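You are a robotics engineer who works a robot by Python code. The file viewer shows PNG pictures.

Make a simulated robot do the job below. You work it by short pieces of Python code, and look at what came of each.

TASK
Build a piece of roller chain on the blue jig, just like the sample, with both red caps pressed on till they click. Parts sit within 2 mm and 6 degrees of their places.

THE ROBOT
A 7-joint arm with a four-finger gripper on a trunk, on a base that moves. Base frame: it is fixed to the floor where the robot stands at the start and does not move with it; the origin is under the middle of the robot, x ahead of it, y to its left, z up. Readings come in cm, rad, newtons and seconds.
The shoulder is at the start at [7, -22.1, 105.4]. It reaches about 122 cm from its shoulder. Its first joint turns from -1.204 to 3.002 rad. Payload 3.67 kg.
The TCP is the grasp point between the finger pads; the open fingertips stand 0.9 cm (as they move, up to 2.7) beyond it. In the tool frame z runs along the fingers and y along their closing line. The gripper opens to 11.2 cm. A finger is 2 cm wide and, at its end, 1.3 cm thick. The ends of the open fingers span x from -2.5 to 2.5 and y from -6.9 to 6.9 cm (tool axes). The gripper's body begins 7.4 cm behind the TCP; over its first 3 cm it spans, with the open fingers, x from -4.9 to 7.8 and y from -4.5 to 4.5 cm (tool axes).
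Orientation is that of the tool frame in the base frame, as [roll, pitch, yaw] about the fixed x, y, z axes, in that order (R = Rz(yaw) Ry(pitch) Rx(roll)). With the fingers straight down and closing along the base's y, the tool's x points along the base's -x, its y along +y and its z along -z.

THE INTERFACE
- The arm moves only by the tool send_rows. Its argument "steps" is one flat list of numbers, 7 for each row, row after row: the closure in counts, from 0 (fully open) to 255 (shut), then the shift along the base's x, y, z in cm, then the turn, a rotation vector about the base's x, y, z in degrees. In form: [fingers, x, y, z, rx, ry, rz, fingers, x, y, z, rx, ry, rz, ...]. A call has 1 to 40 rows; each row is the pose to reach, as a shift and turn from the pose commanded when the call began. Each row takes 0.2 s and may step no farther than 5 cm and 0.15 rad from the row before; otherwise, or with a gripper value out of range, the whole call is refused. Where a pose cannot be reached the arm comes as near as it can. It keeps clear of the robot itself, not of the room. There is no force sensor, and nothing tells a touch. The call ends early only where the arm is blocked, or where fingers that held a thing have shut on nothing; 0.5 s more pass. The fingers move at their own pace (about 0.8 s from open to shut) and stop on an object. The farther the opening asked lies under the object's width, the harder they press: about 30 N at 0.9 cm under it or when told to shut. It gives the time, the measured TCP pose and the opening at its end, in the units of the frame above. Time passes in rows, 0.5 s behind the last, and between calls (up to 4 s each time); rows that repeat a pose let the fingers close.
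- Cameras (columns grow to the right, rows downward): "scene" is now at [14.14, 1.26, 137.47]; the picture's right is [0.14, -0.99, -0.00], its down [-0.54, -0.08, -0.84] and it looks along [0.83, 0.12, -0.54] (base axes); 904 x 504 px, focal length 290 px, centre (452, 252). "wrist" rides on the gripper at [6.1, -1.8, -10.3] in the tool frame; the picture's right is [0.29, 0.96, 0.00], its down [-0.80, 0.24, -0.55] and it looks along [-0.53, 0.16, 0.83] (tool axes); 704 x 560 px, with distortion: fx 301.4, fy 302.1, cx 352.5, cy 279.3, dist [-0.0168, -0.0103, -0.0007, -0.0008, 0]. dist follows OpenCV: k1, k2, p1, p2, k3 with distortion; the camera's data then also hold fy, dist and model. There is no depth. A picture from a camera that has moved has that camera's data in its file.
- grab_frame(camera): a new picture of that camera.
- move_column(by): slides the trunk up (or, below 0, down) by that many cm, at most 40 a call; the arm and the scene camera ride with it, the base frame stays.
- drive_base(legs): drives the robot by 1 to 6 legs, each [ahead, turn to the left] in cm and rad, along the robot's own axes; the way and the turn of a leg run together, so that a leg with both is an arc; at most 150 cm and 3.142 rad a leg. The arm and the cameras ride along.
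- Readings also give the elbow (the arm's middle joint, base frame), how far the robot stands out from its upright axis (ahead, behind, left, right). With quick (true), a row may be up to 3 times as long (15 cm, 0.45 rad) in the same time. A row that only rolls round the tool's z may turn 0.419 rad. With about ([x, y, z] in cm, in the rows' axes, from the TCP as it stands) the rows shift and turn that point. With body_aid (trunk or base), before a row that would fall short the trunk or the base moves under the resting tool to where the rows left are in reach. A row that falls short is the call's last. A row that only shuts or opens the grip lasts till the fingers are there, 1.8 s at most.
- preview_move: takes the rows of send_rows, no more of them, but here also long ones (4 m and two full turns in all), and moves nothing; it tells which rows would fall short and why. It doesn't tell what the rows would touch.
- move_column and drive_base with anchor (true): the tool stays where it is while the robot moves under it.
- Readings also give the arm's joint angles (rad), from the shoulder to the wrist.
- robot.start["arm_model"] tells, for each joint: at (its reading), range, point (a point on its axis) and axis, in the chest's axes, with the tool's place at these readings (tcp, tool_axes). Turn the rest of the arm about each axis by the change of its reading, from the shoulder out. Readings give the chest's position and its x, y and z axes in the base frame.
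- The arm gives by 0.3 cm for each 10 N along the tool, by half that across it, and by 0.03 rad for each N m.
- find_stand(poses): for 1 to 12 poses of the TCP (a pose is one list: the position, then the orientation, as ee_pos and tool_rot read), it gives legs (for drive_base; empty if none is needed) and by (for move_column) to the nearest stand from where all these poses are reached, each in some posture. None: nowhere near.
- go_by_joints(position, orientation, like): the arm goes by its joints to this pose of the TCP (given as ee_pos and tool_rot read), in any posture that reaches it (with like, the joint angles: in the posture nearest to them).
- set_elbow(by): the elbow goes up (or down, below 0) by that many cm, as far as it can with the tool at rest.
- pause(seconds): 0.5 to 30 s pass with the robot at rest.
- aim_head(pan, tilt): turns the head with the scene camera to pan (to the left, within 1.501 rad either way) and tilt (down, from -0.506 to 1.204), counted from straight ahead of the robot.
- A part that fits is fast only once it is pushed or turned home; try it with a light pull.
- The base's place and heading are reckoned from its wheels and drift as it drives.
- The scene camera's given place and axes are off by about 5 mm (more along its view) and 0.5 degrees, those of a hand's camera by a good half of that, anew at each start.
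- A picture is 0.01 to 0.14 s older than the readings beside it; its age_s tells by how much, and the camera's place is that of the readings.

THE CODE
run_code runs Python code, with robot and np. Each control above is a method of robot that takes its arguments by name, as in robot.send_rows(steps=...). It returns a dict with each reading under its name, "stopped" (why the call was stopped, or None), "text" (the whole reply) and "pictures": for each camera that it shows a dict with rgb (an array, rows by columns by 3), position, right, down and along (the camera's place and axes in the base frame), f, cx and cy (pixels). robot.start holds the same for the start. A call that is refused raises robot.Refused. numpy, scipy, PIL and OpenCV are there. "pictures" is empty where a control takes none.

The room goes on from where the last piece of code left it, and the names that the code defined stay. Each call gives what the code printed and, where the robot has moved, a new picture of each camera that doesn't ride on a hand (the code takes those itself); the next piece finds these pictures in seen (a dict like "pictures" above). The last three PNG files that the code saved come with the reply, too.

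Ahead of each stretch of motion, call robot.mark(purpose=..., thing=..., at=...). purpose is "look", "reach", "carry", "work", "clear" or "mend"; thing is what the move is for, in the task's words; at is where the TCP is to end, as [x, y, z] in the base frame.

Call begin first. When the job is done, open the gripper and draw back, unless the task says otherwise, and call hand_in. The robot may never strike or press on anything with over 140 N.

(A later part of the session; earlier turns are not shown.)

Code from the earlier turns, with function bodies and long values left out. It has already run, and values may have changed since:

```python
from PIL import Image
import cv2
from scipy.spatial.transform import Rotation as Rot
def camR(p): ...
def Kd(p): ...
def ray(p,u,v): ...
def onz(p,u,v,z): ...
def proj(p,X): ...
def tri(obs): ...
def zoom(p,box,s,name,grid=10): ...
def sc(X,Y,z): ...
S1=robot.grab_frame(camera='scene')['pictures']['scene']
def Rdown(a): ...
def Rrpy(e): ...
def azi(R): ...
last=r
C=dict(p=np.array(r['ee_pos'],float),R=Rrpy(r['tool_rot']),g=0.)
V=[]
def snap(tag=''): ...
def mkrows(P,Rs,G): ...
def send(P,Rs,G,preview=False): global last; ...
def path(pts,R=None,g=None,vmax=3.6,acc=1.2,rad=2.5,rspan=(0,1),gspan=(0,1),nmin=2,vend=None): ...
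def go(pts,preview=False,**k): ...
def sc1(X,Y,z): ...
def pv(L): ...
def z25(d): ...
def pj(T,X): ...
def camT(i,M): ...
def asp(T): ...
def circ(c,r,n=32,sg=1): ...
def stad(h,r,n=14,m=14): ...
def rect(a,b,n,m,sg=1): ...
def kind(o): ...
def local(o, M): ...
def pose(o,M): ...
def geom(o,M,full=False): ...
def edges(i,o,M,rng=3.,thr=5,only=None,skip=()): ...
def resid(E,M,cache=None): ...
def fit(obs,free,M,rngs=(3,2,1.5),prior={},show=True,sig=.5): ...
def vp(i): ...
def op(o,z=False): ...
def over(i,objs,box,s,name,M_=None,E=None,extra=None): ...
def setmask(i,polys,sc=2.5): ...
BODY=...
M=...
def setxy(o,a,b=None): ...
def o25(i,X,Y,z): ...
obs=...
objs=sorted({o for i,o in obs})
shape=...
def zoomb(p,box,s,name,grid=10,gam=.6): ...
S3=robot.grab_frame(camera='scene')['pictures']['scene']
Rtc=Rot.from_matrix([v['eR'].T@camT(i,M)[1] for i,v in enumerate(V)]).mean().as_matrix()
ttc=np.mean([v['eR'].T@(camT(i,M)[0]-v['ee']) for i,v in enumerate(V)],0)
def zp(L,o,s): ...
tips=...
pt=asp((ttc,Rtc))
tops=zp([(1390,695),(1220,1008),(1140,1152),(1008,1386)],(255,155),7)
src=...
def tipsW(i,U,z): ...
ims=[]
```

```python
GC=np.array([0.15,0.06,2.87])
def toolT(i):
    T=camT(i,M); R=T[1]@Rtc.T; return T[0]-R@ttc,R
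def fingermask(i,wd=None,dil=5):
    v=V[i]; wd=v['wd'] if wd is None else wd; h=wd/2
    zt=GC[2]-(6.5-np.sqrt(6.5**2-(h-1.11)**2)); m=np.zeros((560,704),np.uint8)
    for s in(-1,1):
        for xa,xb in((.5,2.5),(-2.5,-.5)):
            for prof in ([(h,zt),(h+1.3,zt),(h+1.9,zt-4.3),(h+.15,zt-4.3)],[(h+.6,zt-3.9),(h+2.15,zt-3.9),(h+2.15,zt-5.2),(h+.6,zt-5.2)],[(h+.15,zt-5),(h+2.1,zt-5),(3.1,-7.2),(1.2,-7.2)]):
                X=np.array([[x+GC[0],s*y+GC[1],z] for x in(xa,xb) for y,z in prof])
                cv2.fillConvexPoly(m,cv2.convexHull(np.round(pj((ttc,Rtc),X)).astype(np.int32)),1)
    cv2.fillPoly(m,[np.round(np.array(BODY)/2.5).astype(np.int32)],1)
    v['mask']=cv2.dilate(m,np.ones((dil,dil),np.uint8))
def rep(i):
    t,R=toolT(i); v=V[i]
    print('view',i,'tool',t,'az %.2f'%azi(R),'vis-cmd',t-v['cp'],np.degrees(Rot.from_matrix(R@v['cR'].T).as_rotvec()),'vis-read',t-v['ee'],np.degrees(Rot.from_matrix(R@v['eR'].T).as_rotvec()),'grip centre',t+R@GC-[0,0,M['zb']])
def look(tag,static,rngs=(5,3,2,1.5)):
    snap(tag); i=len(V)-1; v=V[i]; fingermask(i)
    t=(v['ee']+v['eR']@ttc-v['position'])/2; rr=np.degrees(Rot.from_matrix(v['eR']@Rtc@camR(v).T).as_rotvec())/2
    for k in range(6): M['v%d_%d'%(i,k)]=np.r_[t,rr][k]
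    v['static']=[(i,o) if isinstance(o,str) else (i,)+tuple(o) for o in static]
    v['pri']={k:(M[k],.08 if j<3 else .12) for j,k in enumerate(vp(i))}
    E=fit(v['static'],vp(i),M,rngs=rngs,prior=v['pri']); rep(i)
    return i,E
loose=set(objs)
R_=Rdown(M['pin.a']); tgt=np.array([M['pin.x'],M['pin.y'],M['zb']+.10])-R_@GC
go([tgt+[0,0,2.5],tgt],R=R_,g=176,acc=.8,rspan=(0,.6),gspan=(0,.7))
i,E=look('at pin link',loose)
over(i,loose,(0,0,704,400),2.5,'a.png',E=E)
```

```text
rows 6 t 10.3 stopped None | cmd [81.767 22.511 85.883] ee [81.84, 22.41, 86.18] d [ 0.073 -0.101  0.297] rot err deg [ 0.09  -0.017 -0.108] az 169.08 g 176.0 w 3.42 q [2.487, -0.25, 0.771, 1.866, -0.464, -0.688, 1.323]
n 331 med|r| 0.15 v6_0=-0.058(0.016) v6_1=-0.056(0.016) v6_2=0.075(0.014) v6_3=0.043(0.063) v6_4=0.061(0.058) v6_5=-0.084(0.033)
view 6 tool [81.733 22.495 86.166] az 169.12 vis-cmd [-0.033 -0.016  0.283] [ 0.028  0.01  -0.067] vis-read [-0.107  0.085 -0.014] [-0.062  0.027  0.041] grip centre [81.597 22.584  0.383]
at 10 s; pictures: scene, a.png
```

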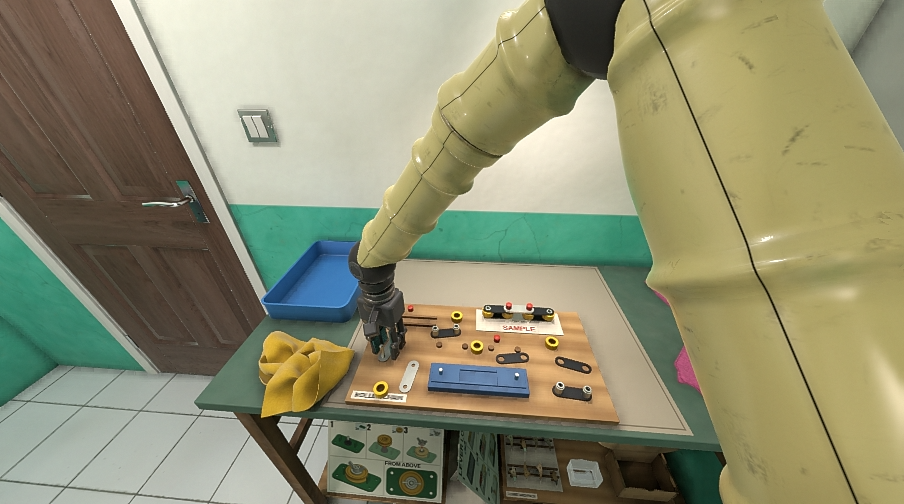

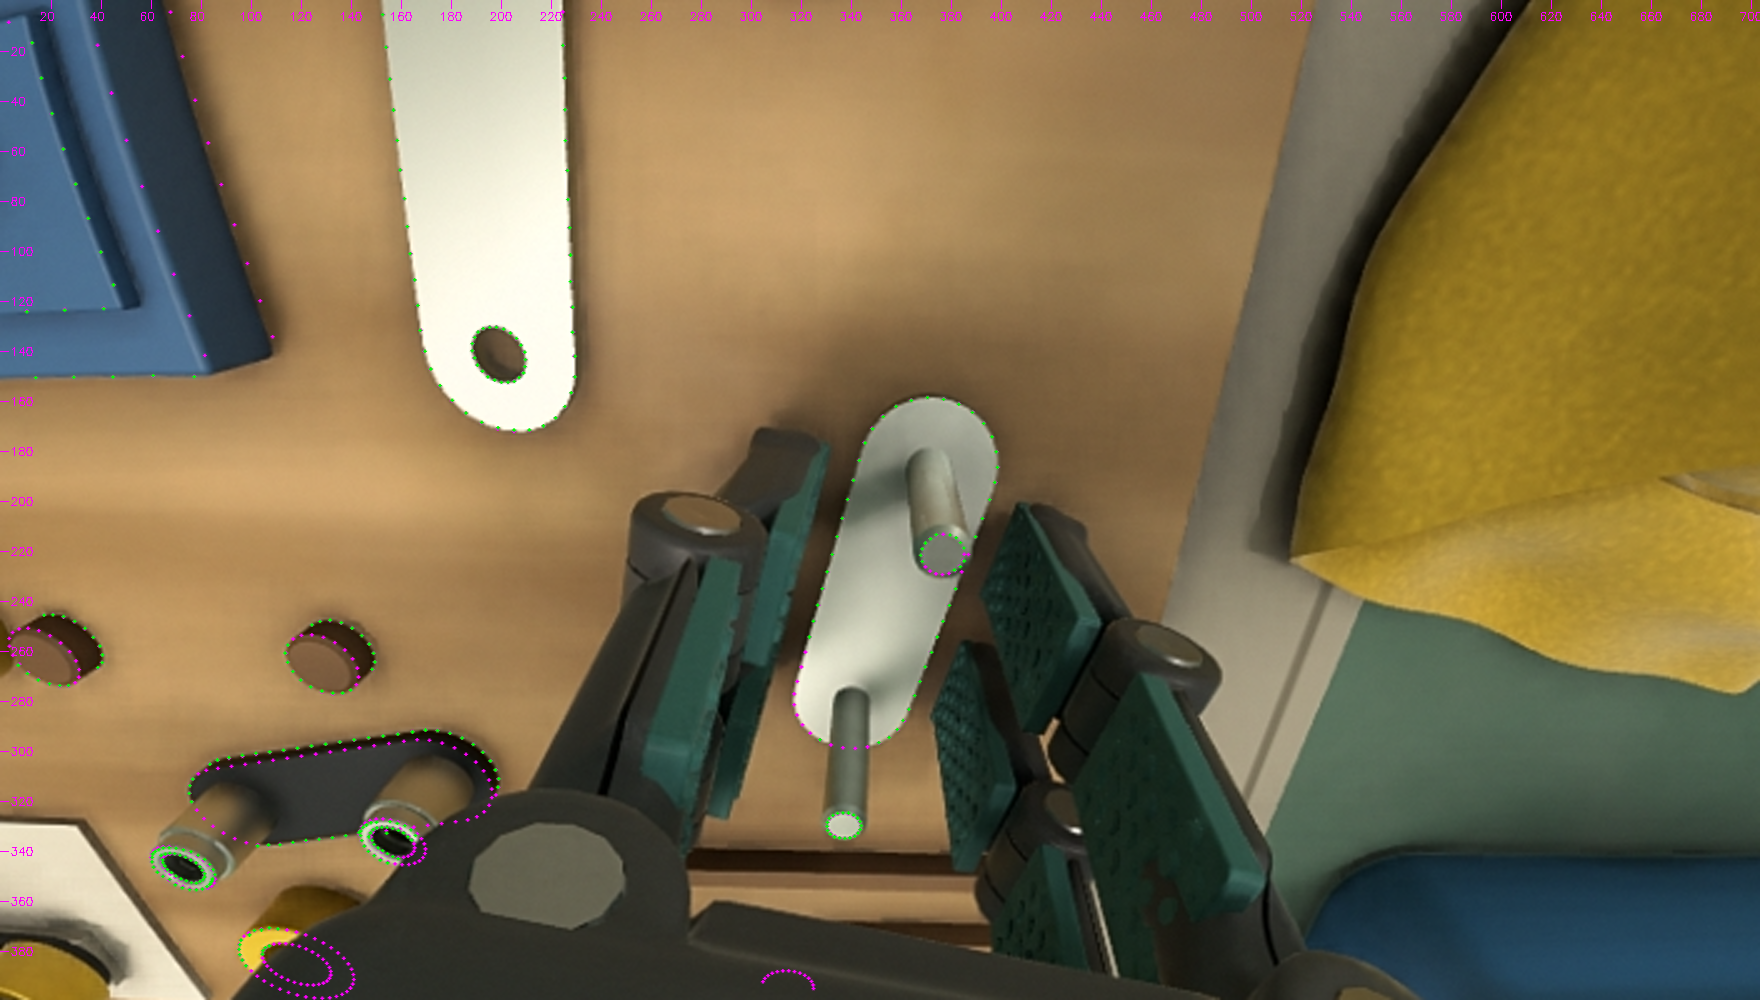

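```python
print(last['text'])
i2,E=look('again',loose)
def scene(static=None):
    s=robot.grab_frame(camera='scene')['pictures']['scene']
    V.append(dict(S1,rgb=s['rgb'],tag='scene',pos_read=s['position'])); i=len(V)-1
    for k in range(6): M['v%d_%d'%(i,k)]=M['v4_%d'%k]
    if static: fit([(i,o) for o in static],vp(i),M,rngs=(1.5,1.2),prior={k:(M[k],.05) for k in vp(i)})
    return i
j=scene(loose-{'pin'})
U=zp([(1018,503),(980,595),(961,643),(930,715),(830,446)],(0,0),2.5)
ims=[]
for z in (2.55,2.85,3.25):
    print(z,np.array([onz(pt,*u,z) for u in U]).T[:2])
    X=tipsW(i2,U,z); X=np.vstack([np.linspace(X[k],X[k+1],8) for k in(0,2)]+[X[4:]])
    over(j,[],(362,325,414,372),12,'a.png',extra=X); ims.append(np.array(Image.open('a.png')))
Image.fromarray(np.hstack(ims)).save('a.png')
zoomb(V[i2],(270,150,470,350),7,'b.png')
```

```text
time: 10.3
ee_pos: [81.84, 22.41, 86.18]
tool_rot: [3.14, 0.0, 2.951]
gripper_width: 3.42
joint angles: [2.487, -0.25, 0.771, 1.866, -0.464, -0.688, 1.323]
elbow: [66.13, -6.62, 143.21]
joints allow a turn about the tool's z of: [0.0, -4.887]
trunk travel left (down, up): [-50.2, 33.8]
robot x, y, heading: [26.92, -0.05, 0.004]
stands out: [61.3, 28.0, 30.0, 30.3]
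chest position: [26.77, -0.04, 105.55]
chest axes: [[1.0, 0.0038, 0.0003], [-0.0038, 1.0, 0.0003], [-0.0003, -0.0003, 1.0]]
head pan, tilt: [0.143, 0.572]
n 331 med|r| 0.15 v7_0=-0.058(0.016) v7_1=-0.057(0.016) v7_2=0.076(0.014) v7_3=0.044(0.063) v7_4=0.061(0.058) v7_5=-0.084(0.033)
view 7 tool [81.733 22.495 86.166] az 169.12 vis-cmd [-0.033 -0.016  0.283] [ 0.029  0.01  -0.067] vis-read [-0.107  0.085 -0.014] [-0.06   0.028  0.041] grip centre [81.597 22.584  0.383]
n 1109 med|r| 0.18 v8_0=-0.415(0.036) v8_1=0.117(0.038) v8_2=0.568(0.037) v8_3=0.263(0.031) v8_4=0.374(0.032) v8_5=0.202(0.030)
2.55 [[ 2.646  0.798 -0.273 -2.065  2.645]
 [ 1.727  1.718  1.729  1.698 -1.667]]
2.85 [[ 2.563  0.671 -0.424 -2.259  2.562]
 [ 1.809  1.8    1.812  1.78  -1.663]]
3.25 [[ 2.452  0.503 -0.626 -2.516  2.451]
 [ 1.92   1.911  1.922  1.889 -1.658]]
at 10 s; pictures: a.png, b.png
```

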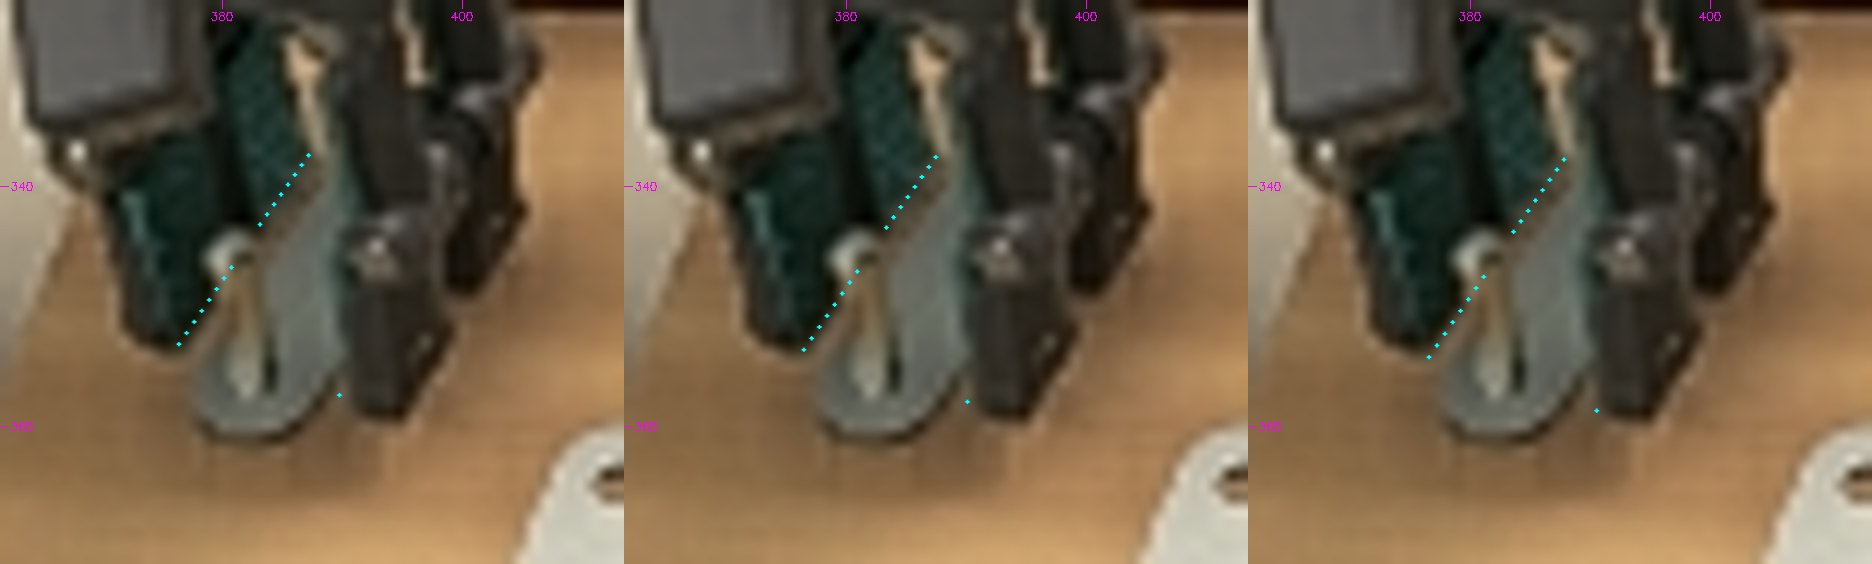

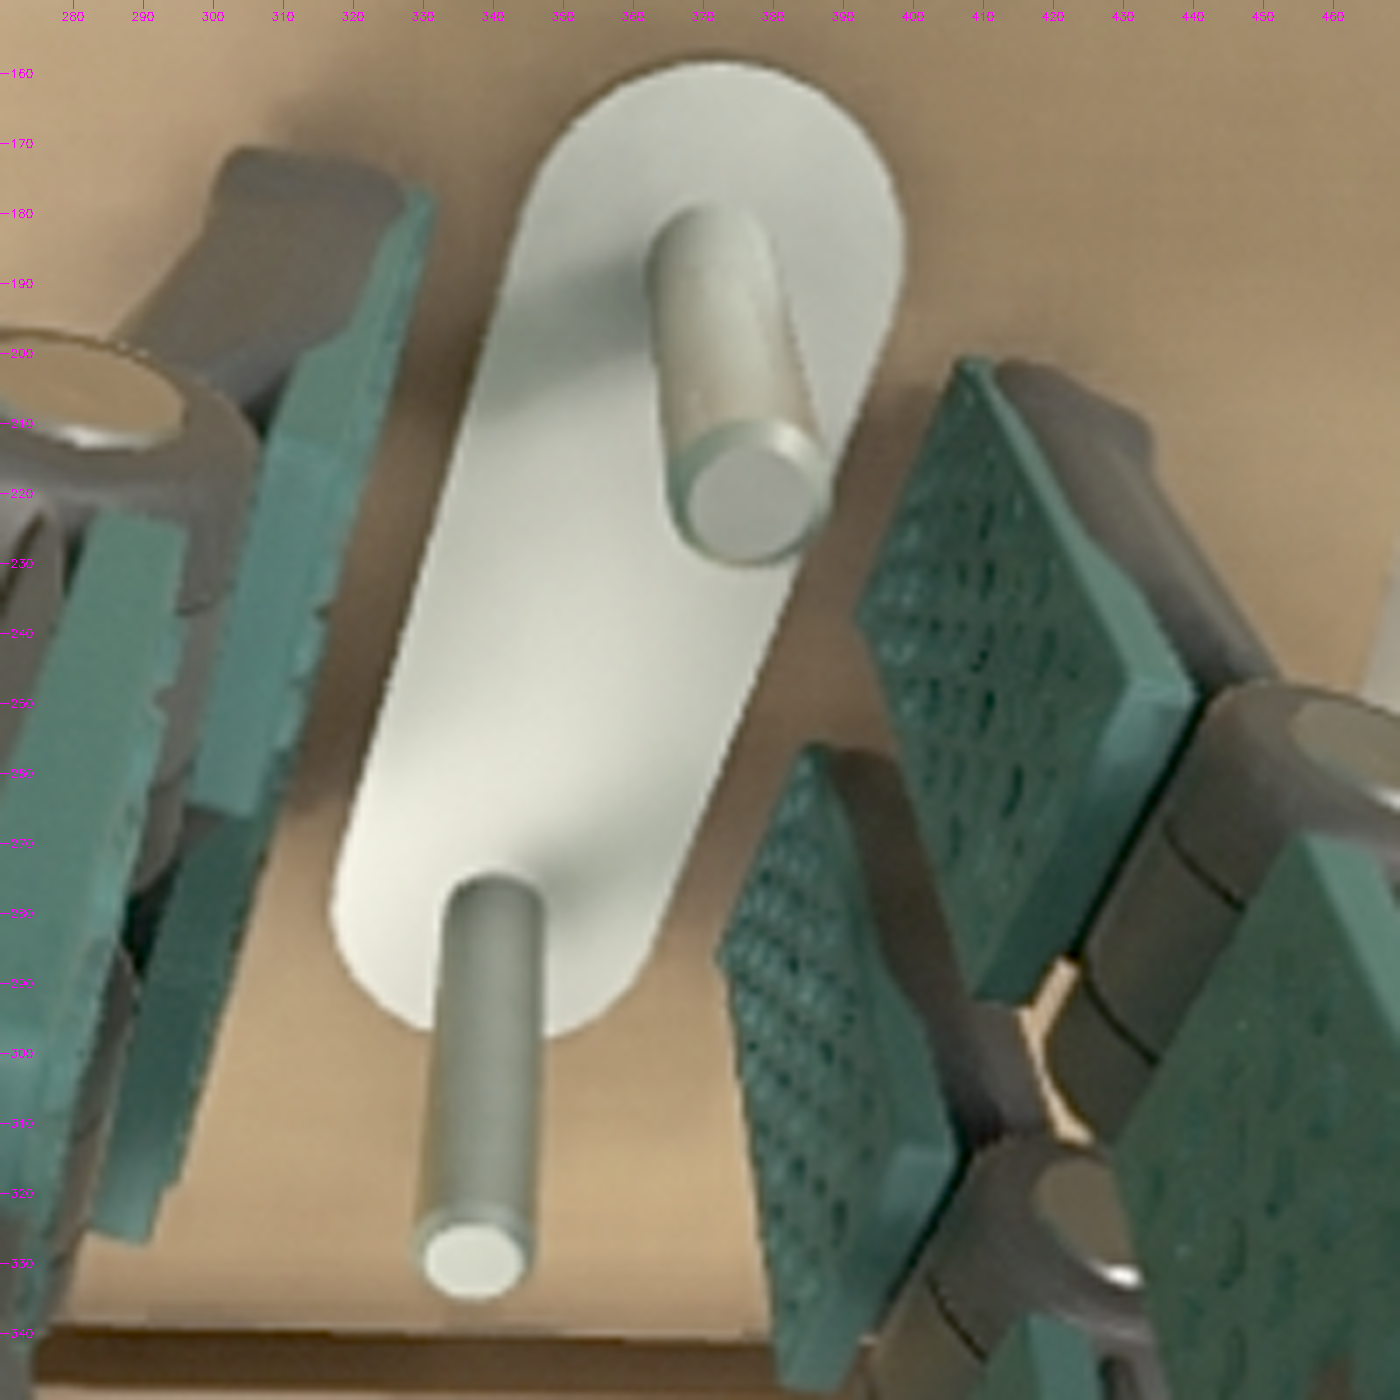

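```python
print(go([C['p']+[0,0,-.1]],g=187,preview=True))
go([C['p']+[0,0,-.1]],g=187)
i,E=look('at pin link',loose)
print(last['text'])
```

```text
every row is in reach
rows 2 t 11.1 stopped None | cmd [81.767 22.511 85.783] ee [81.83, 22.37, 86.18] d [ 0.063 -0.141  0.397] rot err deg [ 0.09  -0.017 -0.108] az 169.08 g 187.0 w 3.11 q [2.487, -0.25, 0.771, 1.866, -0.463, -0.689, 1.323]
n 328 med|r| 0.15 v9_0=-0.062(0.016) v9_1=-0.066(0.016) v9_2=0.069(0.014) v9_3=0.051(0.063) v9_4=0.025(0.058) v9_5=-0.076(0.033)
view 9 tool [81.723 22.46  86.171] az 169.10 vis-cmd [-0.043 -0.052  0.388] [ 0.008 -0.009 -0.091] vis-read [-0.107  0.09  -0.009] [-0.081  0.008  0.017] grip centre [81.588 22.547  0.388]
time: 11.1
ee_pos: [81.83, 22.37, 86.18]
tool_rot: [3.14, 0.0, 2.951]
gripper_width: 3.11
joint angles: [2.487, -0.25, 0.771, 1.866, -0.463, -0.689, 1.323]
elbow: [66.04, -6.43, 143.48]
joints allow a turn about the tool's z of: [0.0, -4.887]
trunk travel left (down, up): [-50.2, 33.8]
robot x, y, heading: [26.92, -0.05, 0.004]
stands out: [61.3, 28.0, 30.0, 30.4]
chest position: [26.78, -0.06, 105.54]
chest axes: [[1.0, 0.0037, 0.0002], [-0.0037, 1.0, 0.0005], [-0.0002, -0.0005, 1.0]]
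head pan, tilt: [0.143, 0.572]
at 11 s; pictures: scene
```

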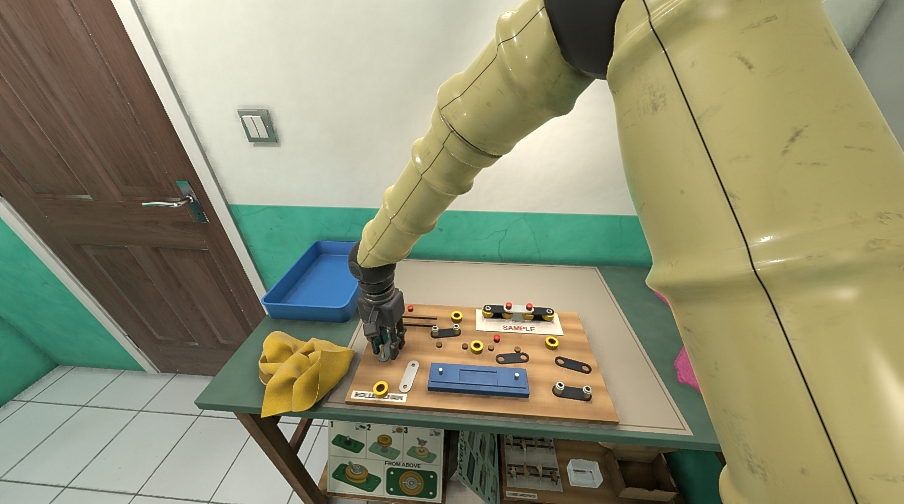

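```python
GC=np.array([0.0,0.12,3.27])
go([C['p']+[0,0,.45]])
i,E=look('at pin link',loose)
print(M['pin.x'],M['pin.y'])
zoomb(V[i],(270,150,470,350),5,'b.png')
```

```text
rows 2 t 11.7 stopped None | cmd [81.767 22.511 86.233] ee [81.84, 22.38, 86.19] d [ 0.073 -0.131 -0.043] rot err deg [ 0.09  -0.017 -0.108] az 169.08 g 187.0 w 2.95 q [2.489, -0.25, 0.771, 1.866, -0.461, -0.689, 1.321]
n 323 med|r| 0.15 v10_0=-0.072(0.016) v10_1=-0.061(0.016) v10_2=0.069(0.014) v10_3=0.064(0.063) v10_4=0.012(0.058) v10_5=-0.078(0.032)
view 10 tool [81.729 22.467 86.178] az 169.10 vis-cmd [-0.038 -0.045 -0.055] [ 0.019  0.019 -0.087] vis-read [-0.111  0.087 -0.012] [-0.07   0.037  0.021] grip centre [81.75  22.586 -0.005]
81.6304835835284 22.598340402778348
at 12 s; pictures: scene, b.png
```

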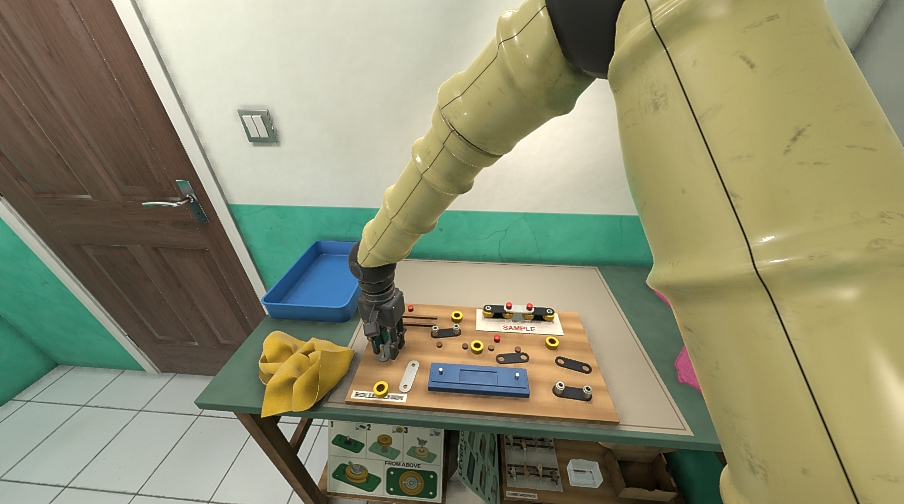

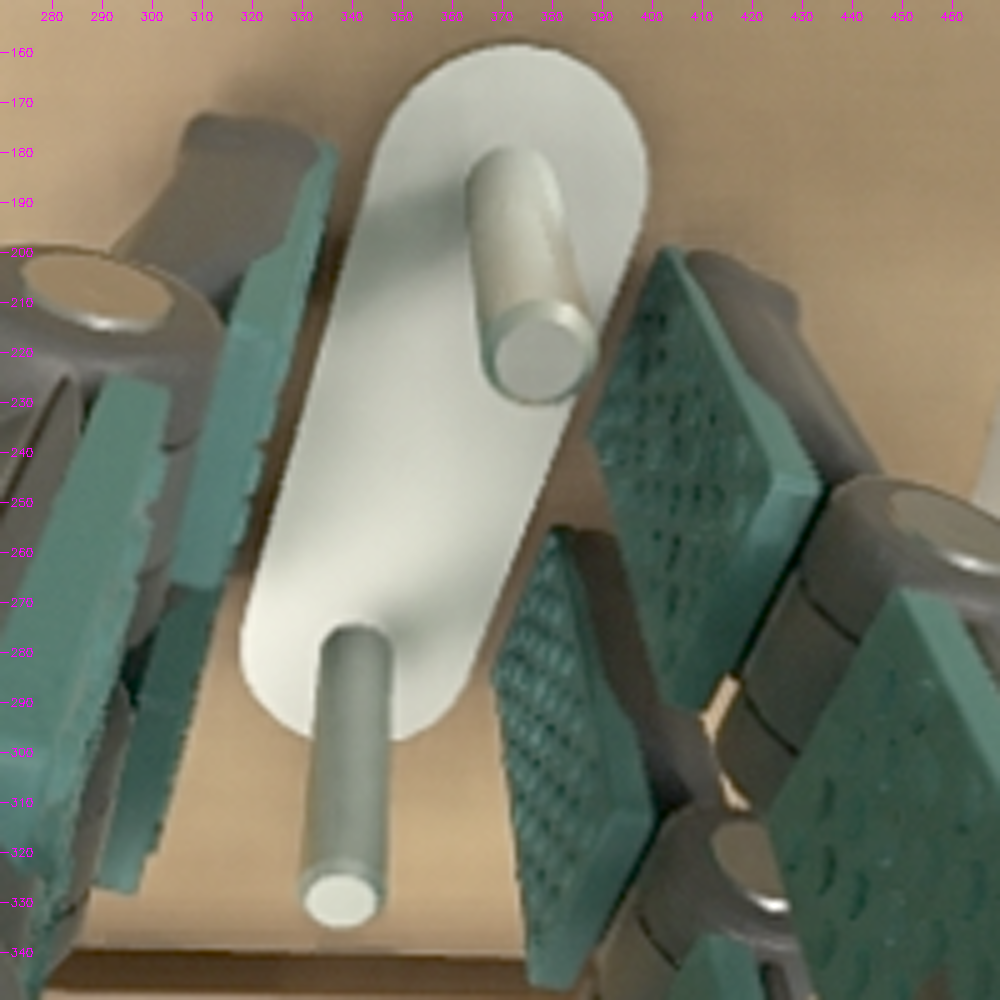

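```python
def grip(g,d=(0,0,0),n=3):
    P=[C['p']+np.array(d,float)]*n; G=list(np.linspace(C['g'],g,n)[1:])+[g]
    return send(P,[C['R']]*n,G)
grip(212,(0,0,.08))
loose-={'pin'}
i,E=look('grip pin',loose)
def inst(o,i):
    n='%s@%d'%(o.split('@')[0],i)
    for k in('x','y','a','z'): M[n+'.'+k]=M.get(o+'.'+k,0)
    return n
def inhand(n,i):
    t,R=toolT(i); p,Q=pose(n,M); H=(R.T@(p-t),R.T@Q)
    print('in hand',H[0],np.degrees(Rot.from_matrix(H[1]@np.diag([1,-1,-1.])).as_rotvec())); return H
fingermask(i,dil=1)
n=inst('pin',i); E2=fit([(i,n)],op(n),M); H=inhand(n,i)
over(i,[n],(270,150,470,350),6,'a.png',E=E2)
```

```text
rows 3 t 12.9 stopped None | cmd [81.767 22.511 86.313] ee [81.76, 22.49, 86.33] d [-0.007 -0.021  0.017] rot err deg [ 0.09  -0.017 -0.108] az 169.08 g 212.0 w 2.41 q [2.489, -0.25, 0.771, 1.868, -0.459, -0.689, 1.319]
n 255 med|r| 0.15 v11_0=0.031(0.021) v11_1=-0.050(0.019) v11_2=0.124(0.028) v11_3=-0.025(0.084) v11_4=-0.002(0.072) v11_5=-0.062(0.043)
view 11 tool [81.687 22.44  86.22 ] az 169.08 vis-cmd [-0.08  -0.072 -0.093] [-0.016  0.045 -0.107] vis-read [-0.073 -0.05  -0.11 ] [-0.105  0.062  0.   ] grip centre [81.707 22.557  0.037]
n 46 med|r| 0.11 pin@11.x=81.630(0.010) pin@11.y=22.561(0.010) pin@11.a=169.204(0.227)
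in hand [0.076 0.11  3.307] [-0.024 -0.041 -0.124]
at 13 s; pictures: scene, a.png
```

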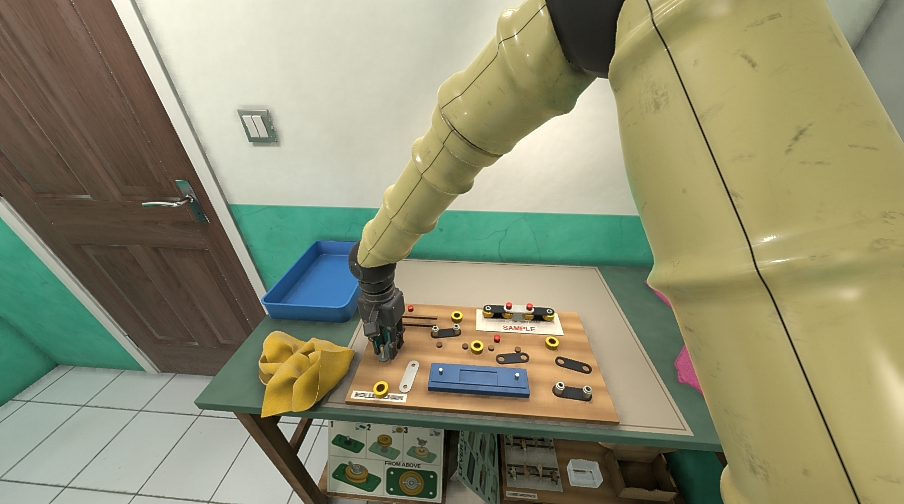

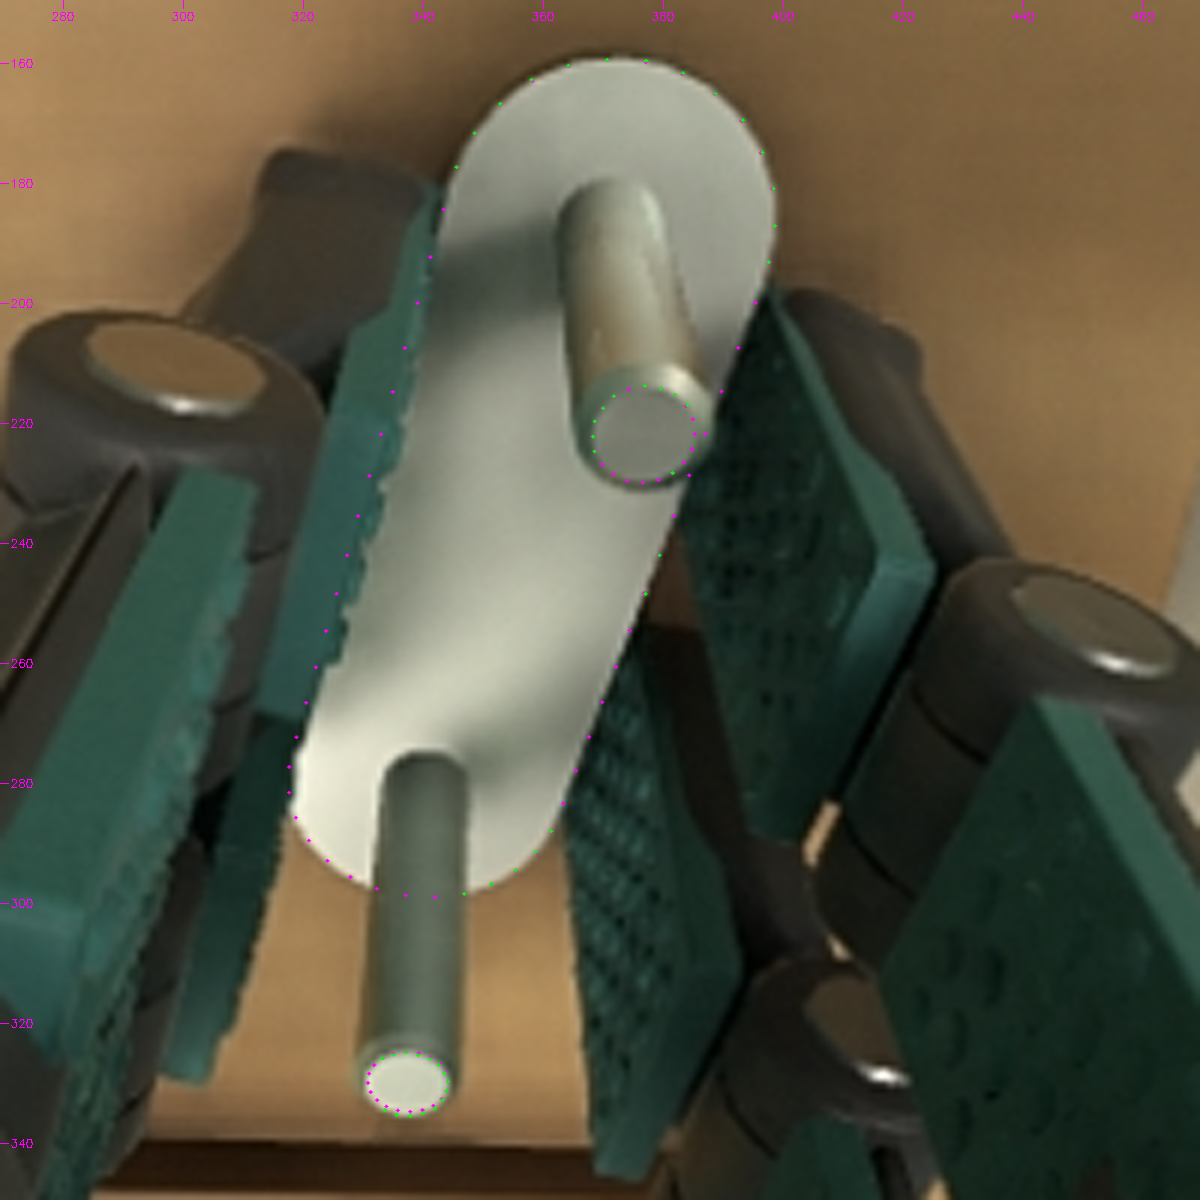

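```python
def jigpt(s,h,t=0):
    a=np.radians(M['jig.a']); return np.array([M['jig.x']+s*np.cos(a)-t*np.sin(a),M['jig.y']+s*np.sin(a)+t*np.cos(a),M['zb']+h])
def tojig(p):
    a=np.radians(M['jig.a']); d=np.array(p)-[M['jig.x'],M['jig.y'],M['zb']]; return np.array([d[0]*np.cos(a)+d[1]*np.sin(a),-d[0]*np.sin(a)+d[1]*np.cos(a),d[2]])
def setpose(n,p,Q):
    a=np.degrees(np.arctan2(Q[1,0],Q[0,0])); rv=np.degrees(Rot.from_matrix(Rot.from_euler('z',-a,degrees=True).as_matrix()@Q).as_rotvec())
    M.update({n+'.x':p[0],n+'.y':p[1],n+'.z':p[2]-M['zb'],n+'.a':a,n+'.rx':rv[0],n+'.ry':rv[1]})
def occmask(o,H):
    F=local(o,M); P=np.vstack([np.c_[f[1][0],np.full(len(f[1][0]),z)] for f in F for z in(f[2],0)])@H[1].T+H[0]
    m=np.zeros((560,704),np.uint8); cv2.fillConvexPoly(m,cv2.convexHull(np.round(pj((ttc,Rtc),P)).astype(np.int32)),1); return cv2.dilate(m,np.ones((9,9),np.uint8))
def look(tag,static,rngs=(5,3,2,1.5),held=None):
    snap(tag); i=len(V)-1; v=V[i]; fingermask(i)
    if held: v['occ']=occmask(*held)
    t=(v['ee']+v['eR']@ttc-v['position'])/2; rr=np.degrees(Rot.from_matrix(v['eR']@Rtc@camR(v).T).as_rotvec())/2
    t=t+bias(v['eR'])
    for k in range(6): M['v%d_%d'%(i,k)]=np.r_[t,rr][k]
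    v['static']=[(i,o) if isinstance(o,str) else (i,)+tuple(o) for o in static]
    v['pri']={k:(M[k],PS[0] if j<3 else PS[1]) for j,k in enumerate(vp(i))}
    E=fit(v['static'],vp(i),M,rngs=rngs,prior=v['pri']); rep(i)
    return i,E
def bias(R): return np.zeros(3)
PS=(.2,.25)
def heldfit(i,o,H,opt={},tilt=1.,sz=.03):
    n='%s@%d'%(o,i); t,R=toolT(i); setpose(n,t+R@H[0],R@H[1]); V[i]['held']=(n,); fingermask(i,dil=1)
    print('pred',tojig(pose(n,M)[0]),'da %.2f'%(M[n+'.a']-M['jig.a']))
    E=fit([(i,n,opt)],op(n,True)+[n+'.rx',n+'.ry'],M,prior={n+'.z':(M[n+'.z'],sz),n+'.rx':(M[n+'.rx'],tilt),n+'.ry':(M[n+'.ry'],tilt)})
    print('held in jig frame',tojig(pose(n,M)[0]),'da %.2f'%(M[n+'.a']-M['jig.a'])); H2=inhand(n,i); fingermask(i)
    return n,E,H2
def toolfor(H,p,a):  # tool pose that puts the held part's base centre at p, its axis at azimuth a
    R=Rdown(a); R=Rdown(a-((azi(R@H[1])-a+180)%360-180)); return p-R@H[0],R
tgt,R_=toolfor(H,jigpt(0,M['jh2']+.55),M['jig.a'])
robot.mark(purpose="carry",thing="grey link with two pins",at=list(tgt-[0,0,.5]))
pts=[[C['p'][0],C['p'][1],92.5],[tgt[0],tgt[1],92.5],tgt]
print(go(pts,R=R_,rspan=(.08,.92),preview=True))
go(pts,R=R_,rspan=(.08,.92),rad=3)
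i,E=look('hover pin',loose,rngs=(7,5,3,2,1.5),held=('pin',H))
n,E2,H2=heldfit(i,'pin',H)
over(i,list(loose)+[n],(0,0,704,400),2.5,'a.png',E=E+E2)
```

```text
every row is in reach
rows 22 t 17.7 stopped None | cmd [76.247  1.726 88.718] ee [76.32, 1.66, 88.83] d [ 0.073 -0.066  0.112] rot err deg [ 0.075 -0.259  0.044] az 93.97 g 212.0 w 2.41 q [2.787, -0.182, 0.48, 2.276, -0.021, -0.468, 2.035]
n 322 med|r| 0.17 v12_0=0.001(0.019) v12_1=0.122(0.025) v12_2=-0.060(0.027) v12_3=-0.082(0.086) v12_4=0.216(0.085) v12_5=-0.054(0.038)
view 12 tool [76.094  1.706 88.703] az 93.87 vis-cmd [-0.153 -0.02  -0.015] [-0.005 -0.034 -0.052] vis-read [-0.226  0.046 -0.127] [-0.08   0.224 -0.095] grip centre [76.216  1.714  2.52 ]
pred [-0.009  0.152  2.483] da -0.05
n 44 med|r| 0.16 pin@12.x=76.192(0.017) pin@12.y=1.799(0.019) pin@12.a=93.922(0.282) pin@12.z=2.504(0.023) pin@12.rx=0.056(0.296) pin@12.ry=0.067(0.265)
held in jig frame [0.    0.161 2.504] da -0.12
in hand [0.086 0.102 3.287] [ 0.09  -0.06  -0.052]
at 18 s; pictures: scene, a.png
```

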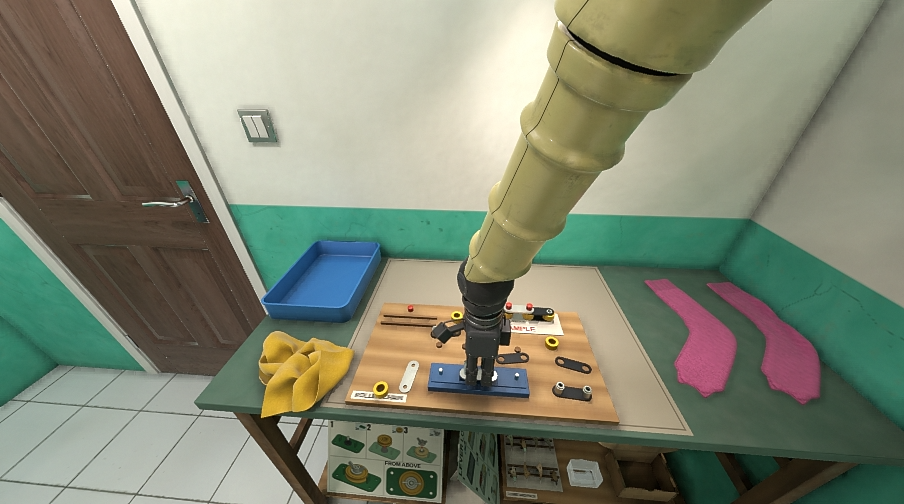

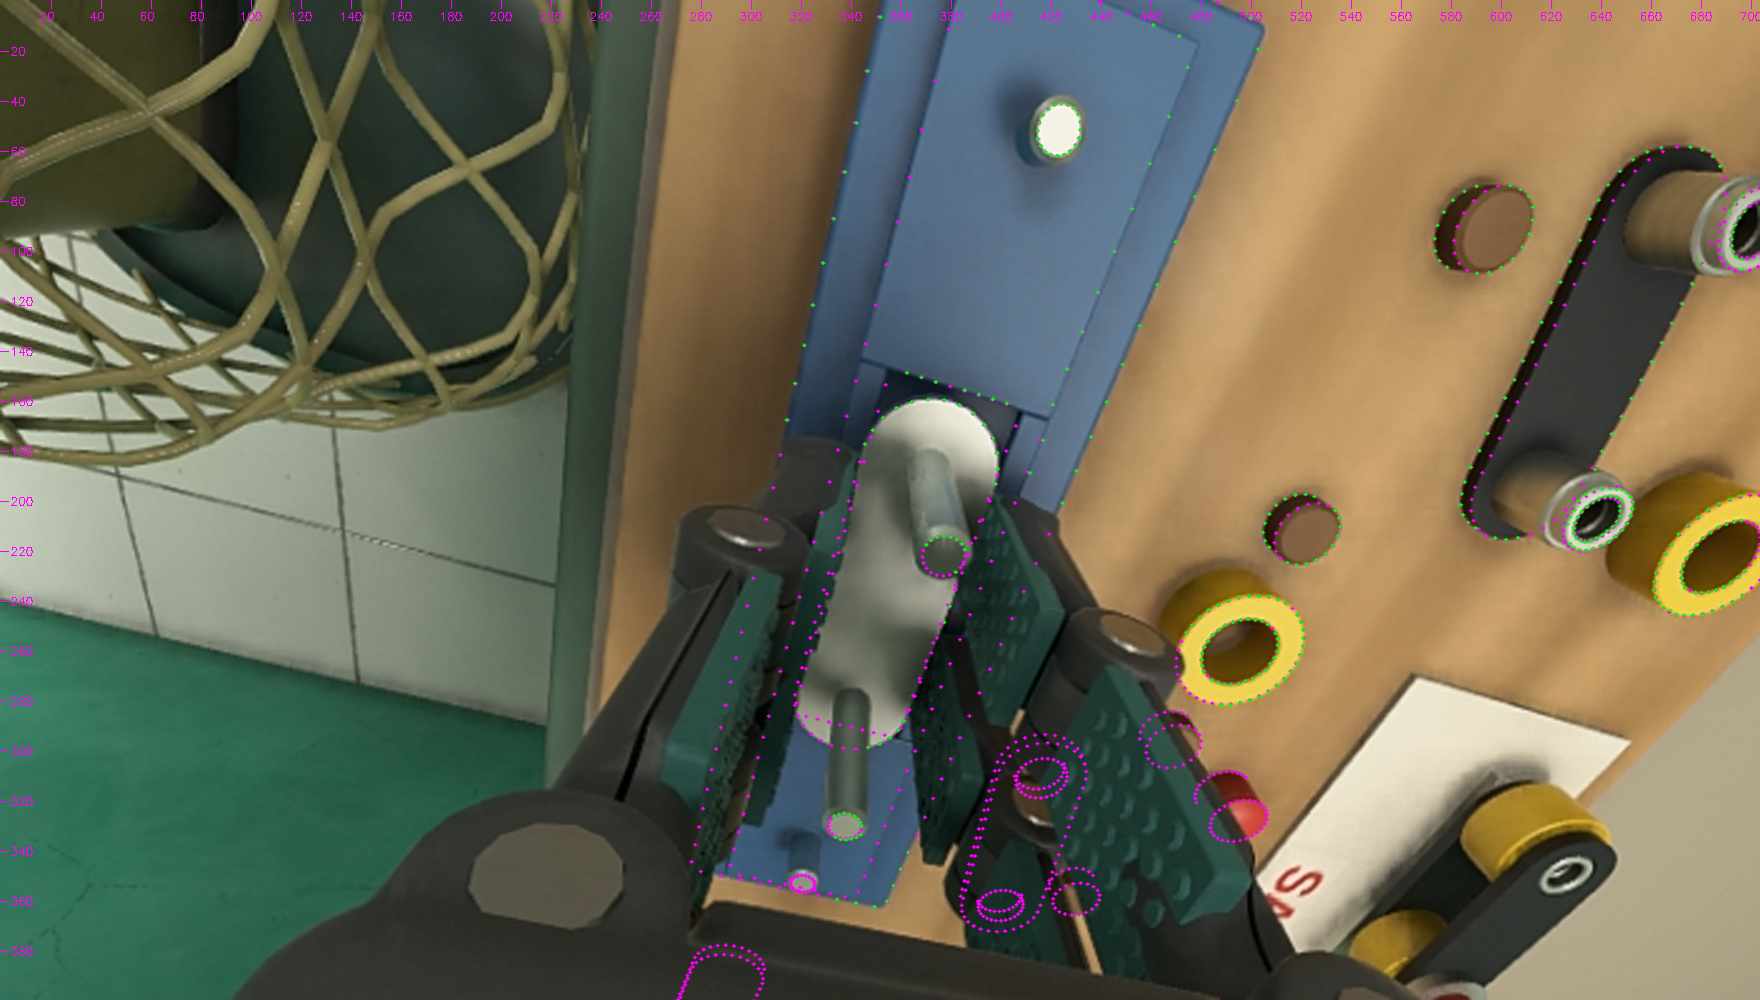

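```python
GOBS=list(obs); GV=[0,1,2,3]; GP={}
def addview(i):
    GOBS.extend(V[i]['static']); GV.append(i); GP.update(V[i]['pri'])
def BA(show=False):
    os_=sorted({ob[1] for ob in GOBS})
    fr=shape+sum([op(o) for o in os_],[])+sum([vp(i) for i in GV],[])
    E=fit(GOBS,fr,M,rngs=(2,1.5),prior=GP,show=show)
    if not show: print(' '.join('%s=%.3f'%(k,M[k]) for k in shape+op('jig')))
    return E
V[12]['occ'][343:]=0; V[12]['mask'][343:362,311:333]=0
addview(6); addview(12)
E=BA()
rep(12)
fit(V[11]['static'],vp(11),M,prior=V[11]['pri']); fit([(11,'pin@11')],op('pin@11'),M); H=inhand('pin@11',11)
n,E2,H2=heldfit(12,'pin',H)
over(12,['jig',n],(280,20,480,200),6,'a.png',E=E+E2)
over(12,['jig',n],(280,260,400,380),8,'b.png',E=E+E2)
```

```text
zb=82.912 pitch=5.076 jA=9.973 jB=2.777 jA2=9.929 jB2=2.751 jh1=1.539 jh2=1.941 jC=9.359 jD=1.758 jE=3.828 jF=1.293 pegr=0.295 pegh=3.409 Ro=1.413 Ri=0.843 Rh=1.402 cr=0.743 ch=1.193 kr=0.697 kh=0.608 pw=1.201 pt=0.380 ow=1.209 ot=0.402 phr=0.689 ohr=0.421 pinr=0.289 pinh=4.139 bi=0.437 bn=0.649 bh=2.310 jig.x=76.374 jig.y=1.802 jig.a=94.035
view 12 tool [76.12   1.694 88.698] az 93.89 vis-cmd [-0.127 -0.032 -0.02 ] [ 0.027 -0.044 -0.034] vis-read [-0.2    0.034 -0.132] [-0.048  0.215 -0.078] grip centre [76.243  1.704  2.516]
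n 277 med|r| 0.14 v11_0=0.046(0.020) v11_1=-0.054(0.019) v11_2=0.124(0.028) v11_3=-0.028(0.083) v11_4=-0.021(0.068) v11_5=-0.052(0.041)
n 46 med|r| 0.15 pin@11.x=81.652(0.010) pin@11.y=22.559(0.010) pin@11.a=169.197(0.231)
in hand [0.075 0.111 3.31 ] [-0.023 -0.021 -0.108]
pred [-0.014  0.147  2.476] da -0.04
n 47 med|r| 0.19 pin@12.x=76.220(0.017) pin@12.y=1.789(0.019) pin@12.a=93.981(0.287) pin@12.z=2.501(0.023) pin@12.rx=0.006(0.299) pin@12.ry=-0.035(0.265)
held in jig frame [-0.002  0.155  2.501] da -0.05
in hand [0.086 0.103 3.285] [ 0.052  0.011 -0.093]
at 18 s; pictures: a.png, b.png
```

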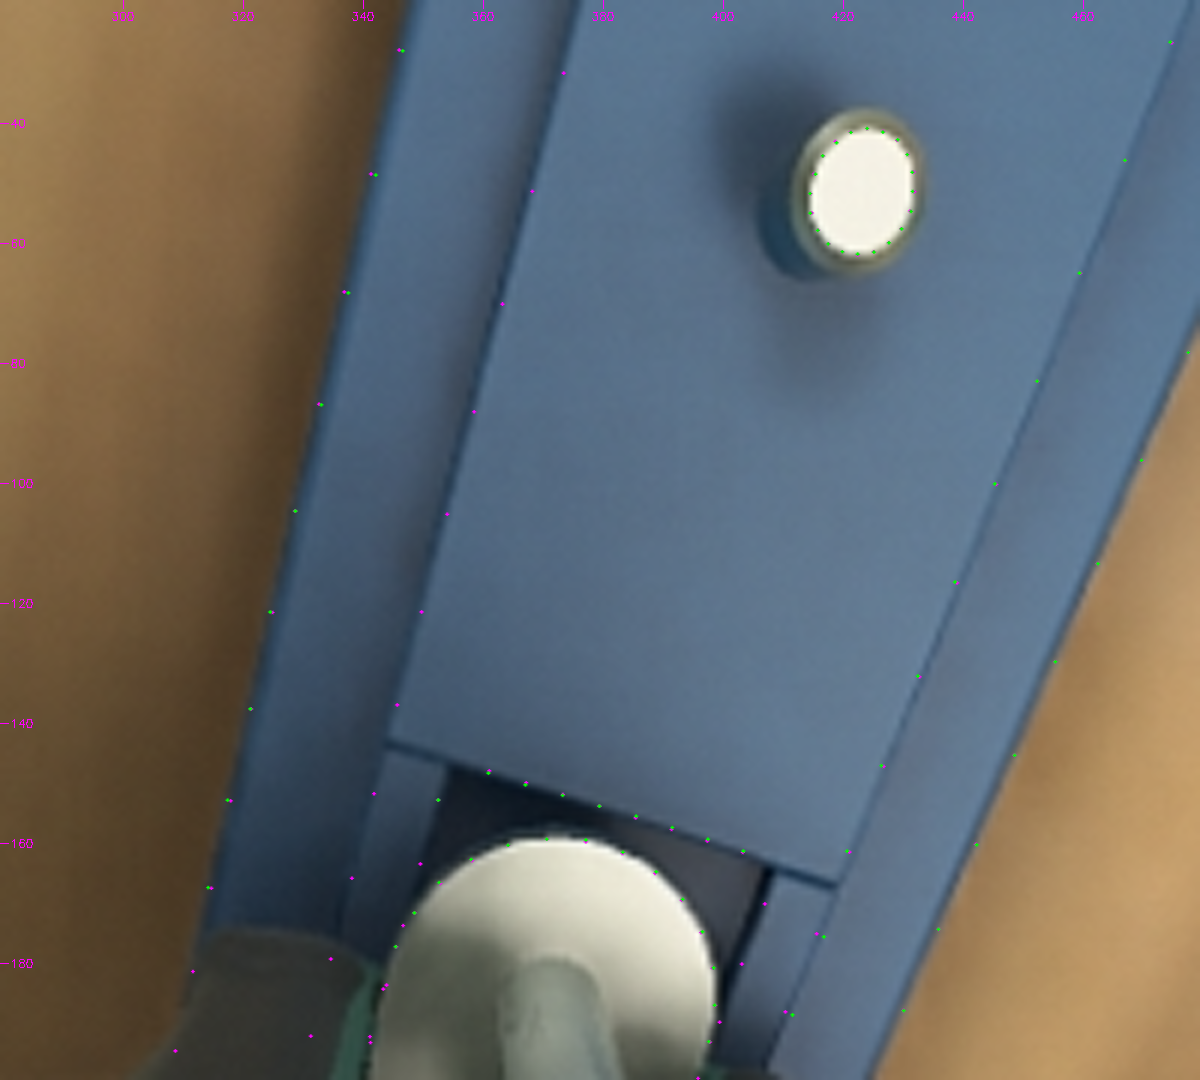

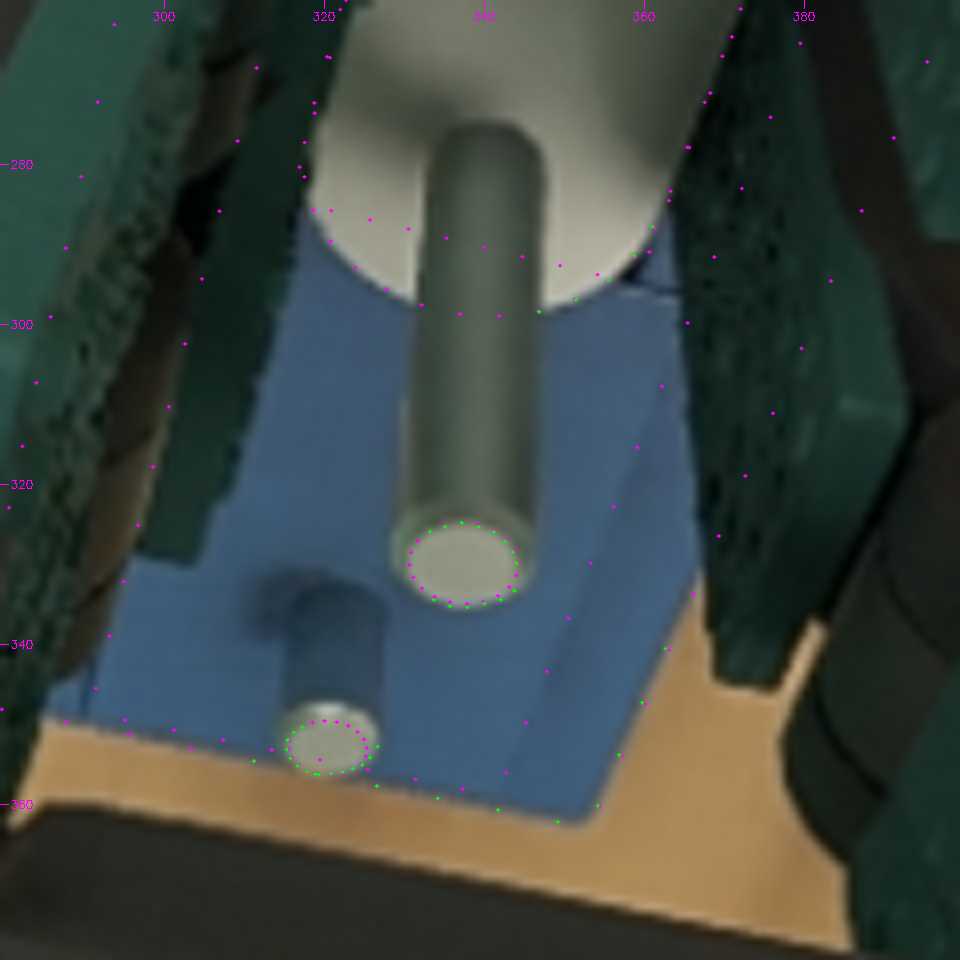

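```python
def jigvec(d):
    return jigpt(d[0],d[2],d[1])-jigpt(0,0,0)
def nudge(d,da=0,n=3,g=None,lead=False):
    dv=jigvec(d); R=Rot.from_euler('z',da,degrees=True).as_matrix()@C['R']
    t=np.arange(1,n+1)/n; u=t*t*(3-2*t); ul=np.clip(t*(n/2 if lead else 1),0,1) if lead else u
    P=[C['p']+dv*[b,b,a] for a,b in zip(u,ul)]; Rs=[Rot.from_euler('z',da*b,degrees=True).as_matrix()@C['R'] for b in ul]
    return send(P,Rs,[C['g'] if g is None else g]*n)
nudge([.008,-.15,-.55],.05,lead=True)
i,E=look('set pin',loose,held=('pin',H))
n,E2,H2=heldfit(i,'pin',H)
over(i,['jig',n],(270,130,470,350),5,'a.png',E=E+E2)
```

```text
rows 3 t 18.7 stopped None | cmd [76.396  1.745 88.168] ee [76.35, 1.76, 88.2] d [-0.046  0.015  0.032] rot err deg [-0.039 -0.266 -0.006] az 93.97 g 212.0 w 2.41 q [2.779, -0.188, 0.478, 2.274, -0.019, -0.457, 2.033]
n 297 med|r| 0.16 v13_0=0.079(0.019) v13_1=0.034(0.026) v13_2=0.011(0.029) v13_3=-0.144(0.093) v13_4=0.037(0.092) v13_5=0.017(0.039)
view 13 tool [76.205  1.783 88.17 ] az 93.89 vis-cmd [-0.191  0.038  0.002] [-0.044 -0.095 -0.085] vis-read [-0.145  0.023 -0.03 ] [-0.004  0.172 -0.079] grip centre [76.33   1.789  1.988]
pred [0.065 0.054 1.948] da -0.04
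n 49 med|r| 0.20 pin@13.x=76.312(0.017) pin@13.y=1.874(0.019) pin@13.a=94.083(0.271) pin@13.z=1.972(0.023) pin@13.rx=0.021(0.295) pin@13.ry=0.002(0.265)
held in jig frame [0.077 0.058 1.972] da 0.05
in hand [0.087 0.107 3.286] [ 0.113  0.048 -0.196]
at 19 s; pictures: scene, a.png
```

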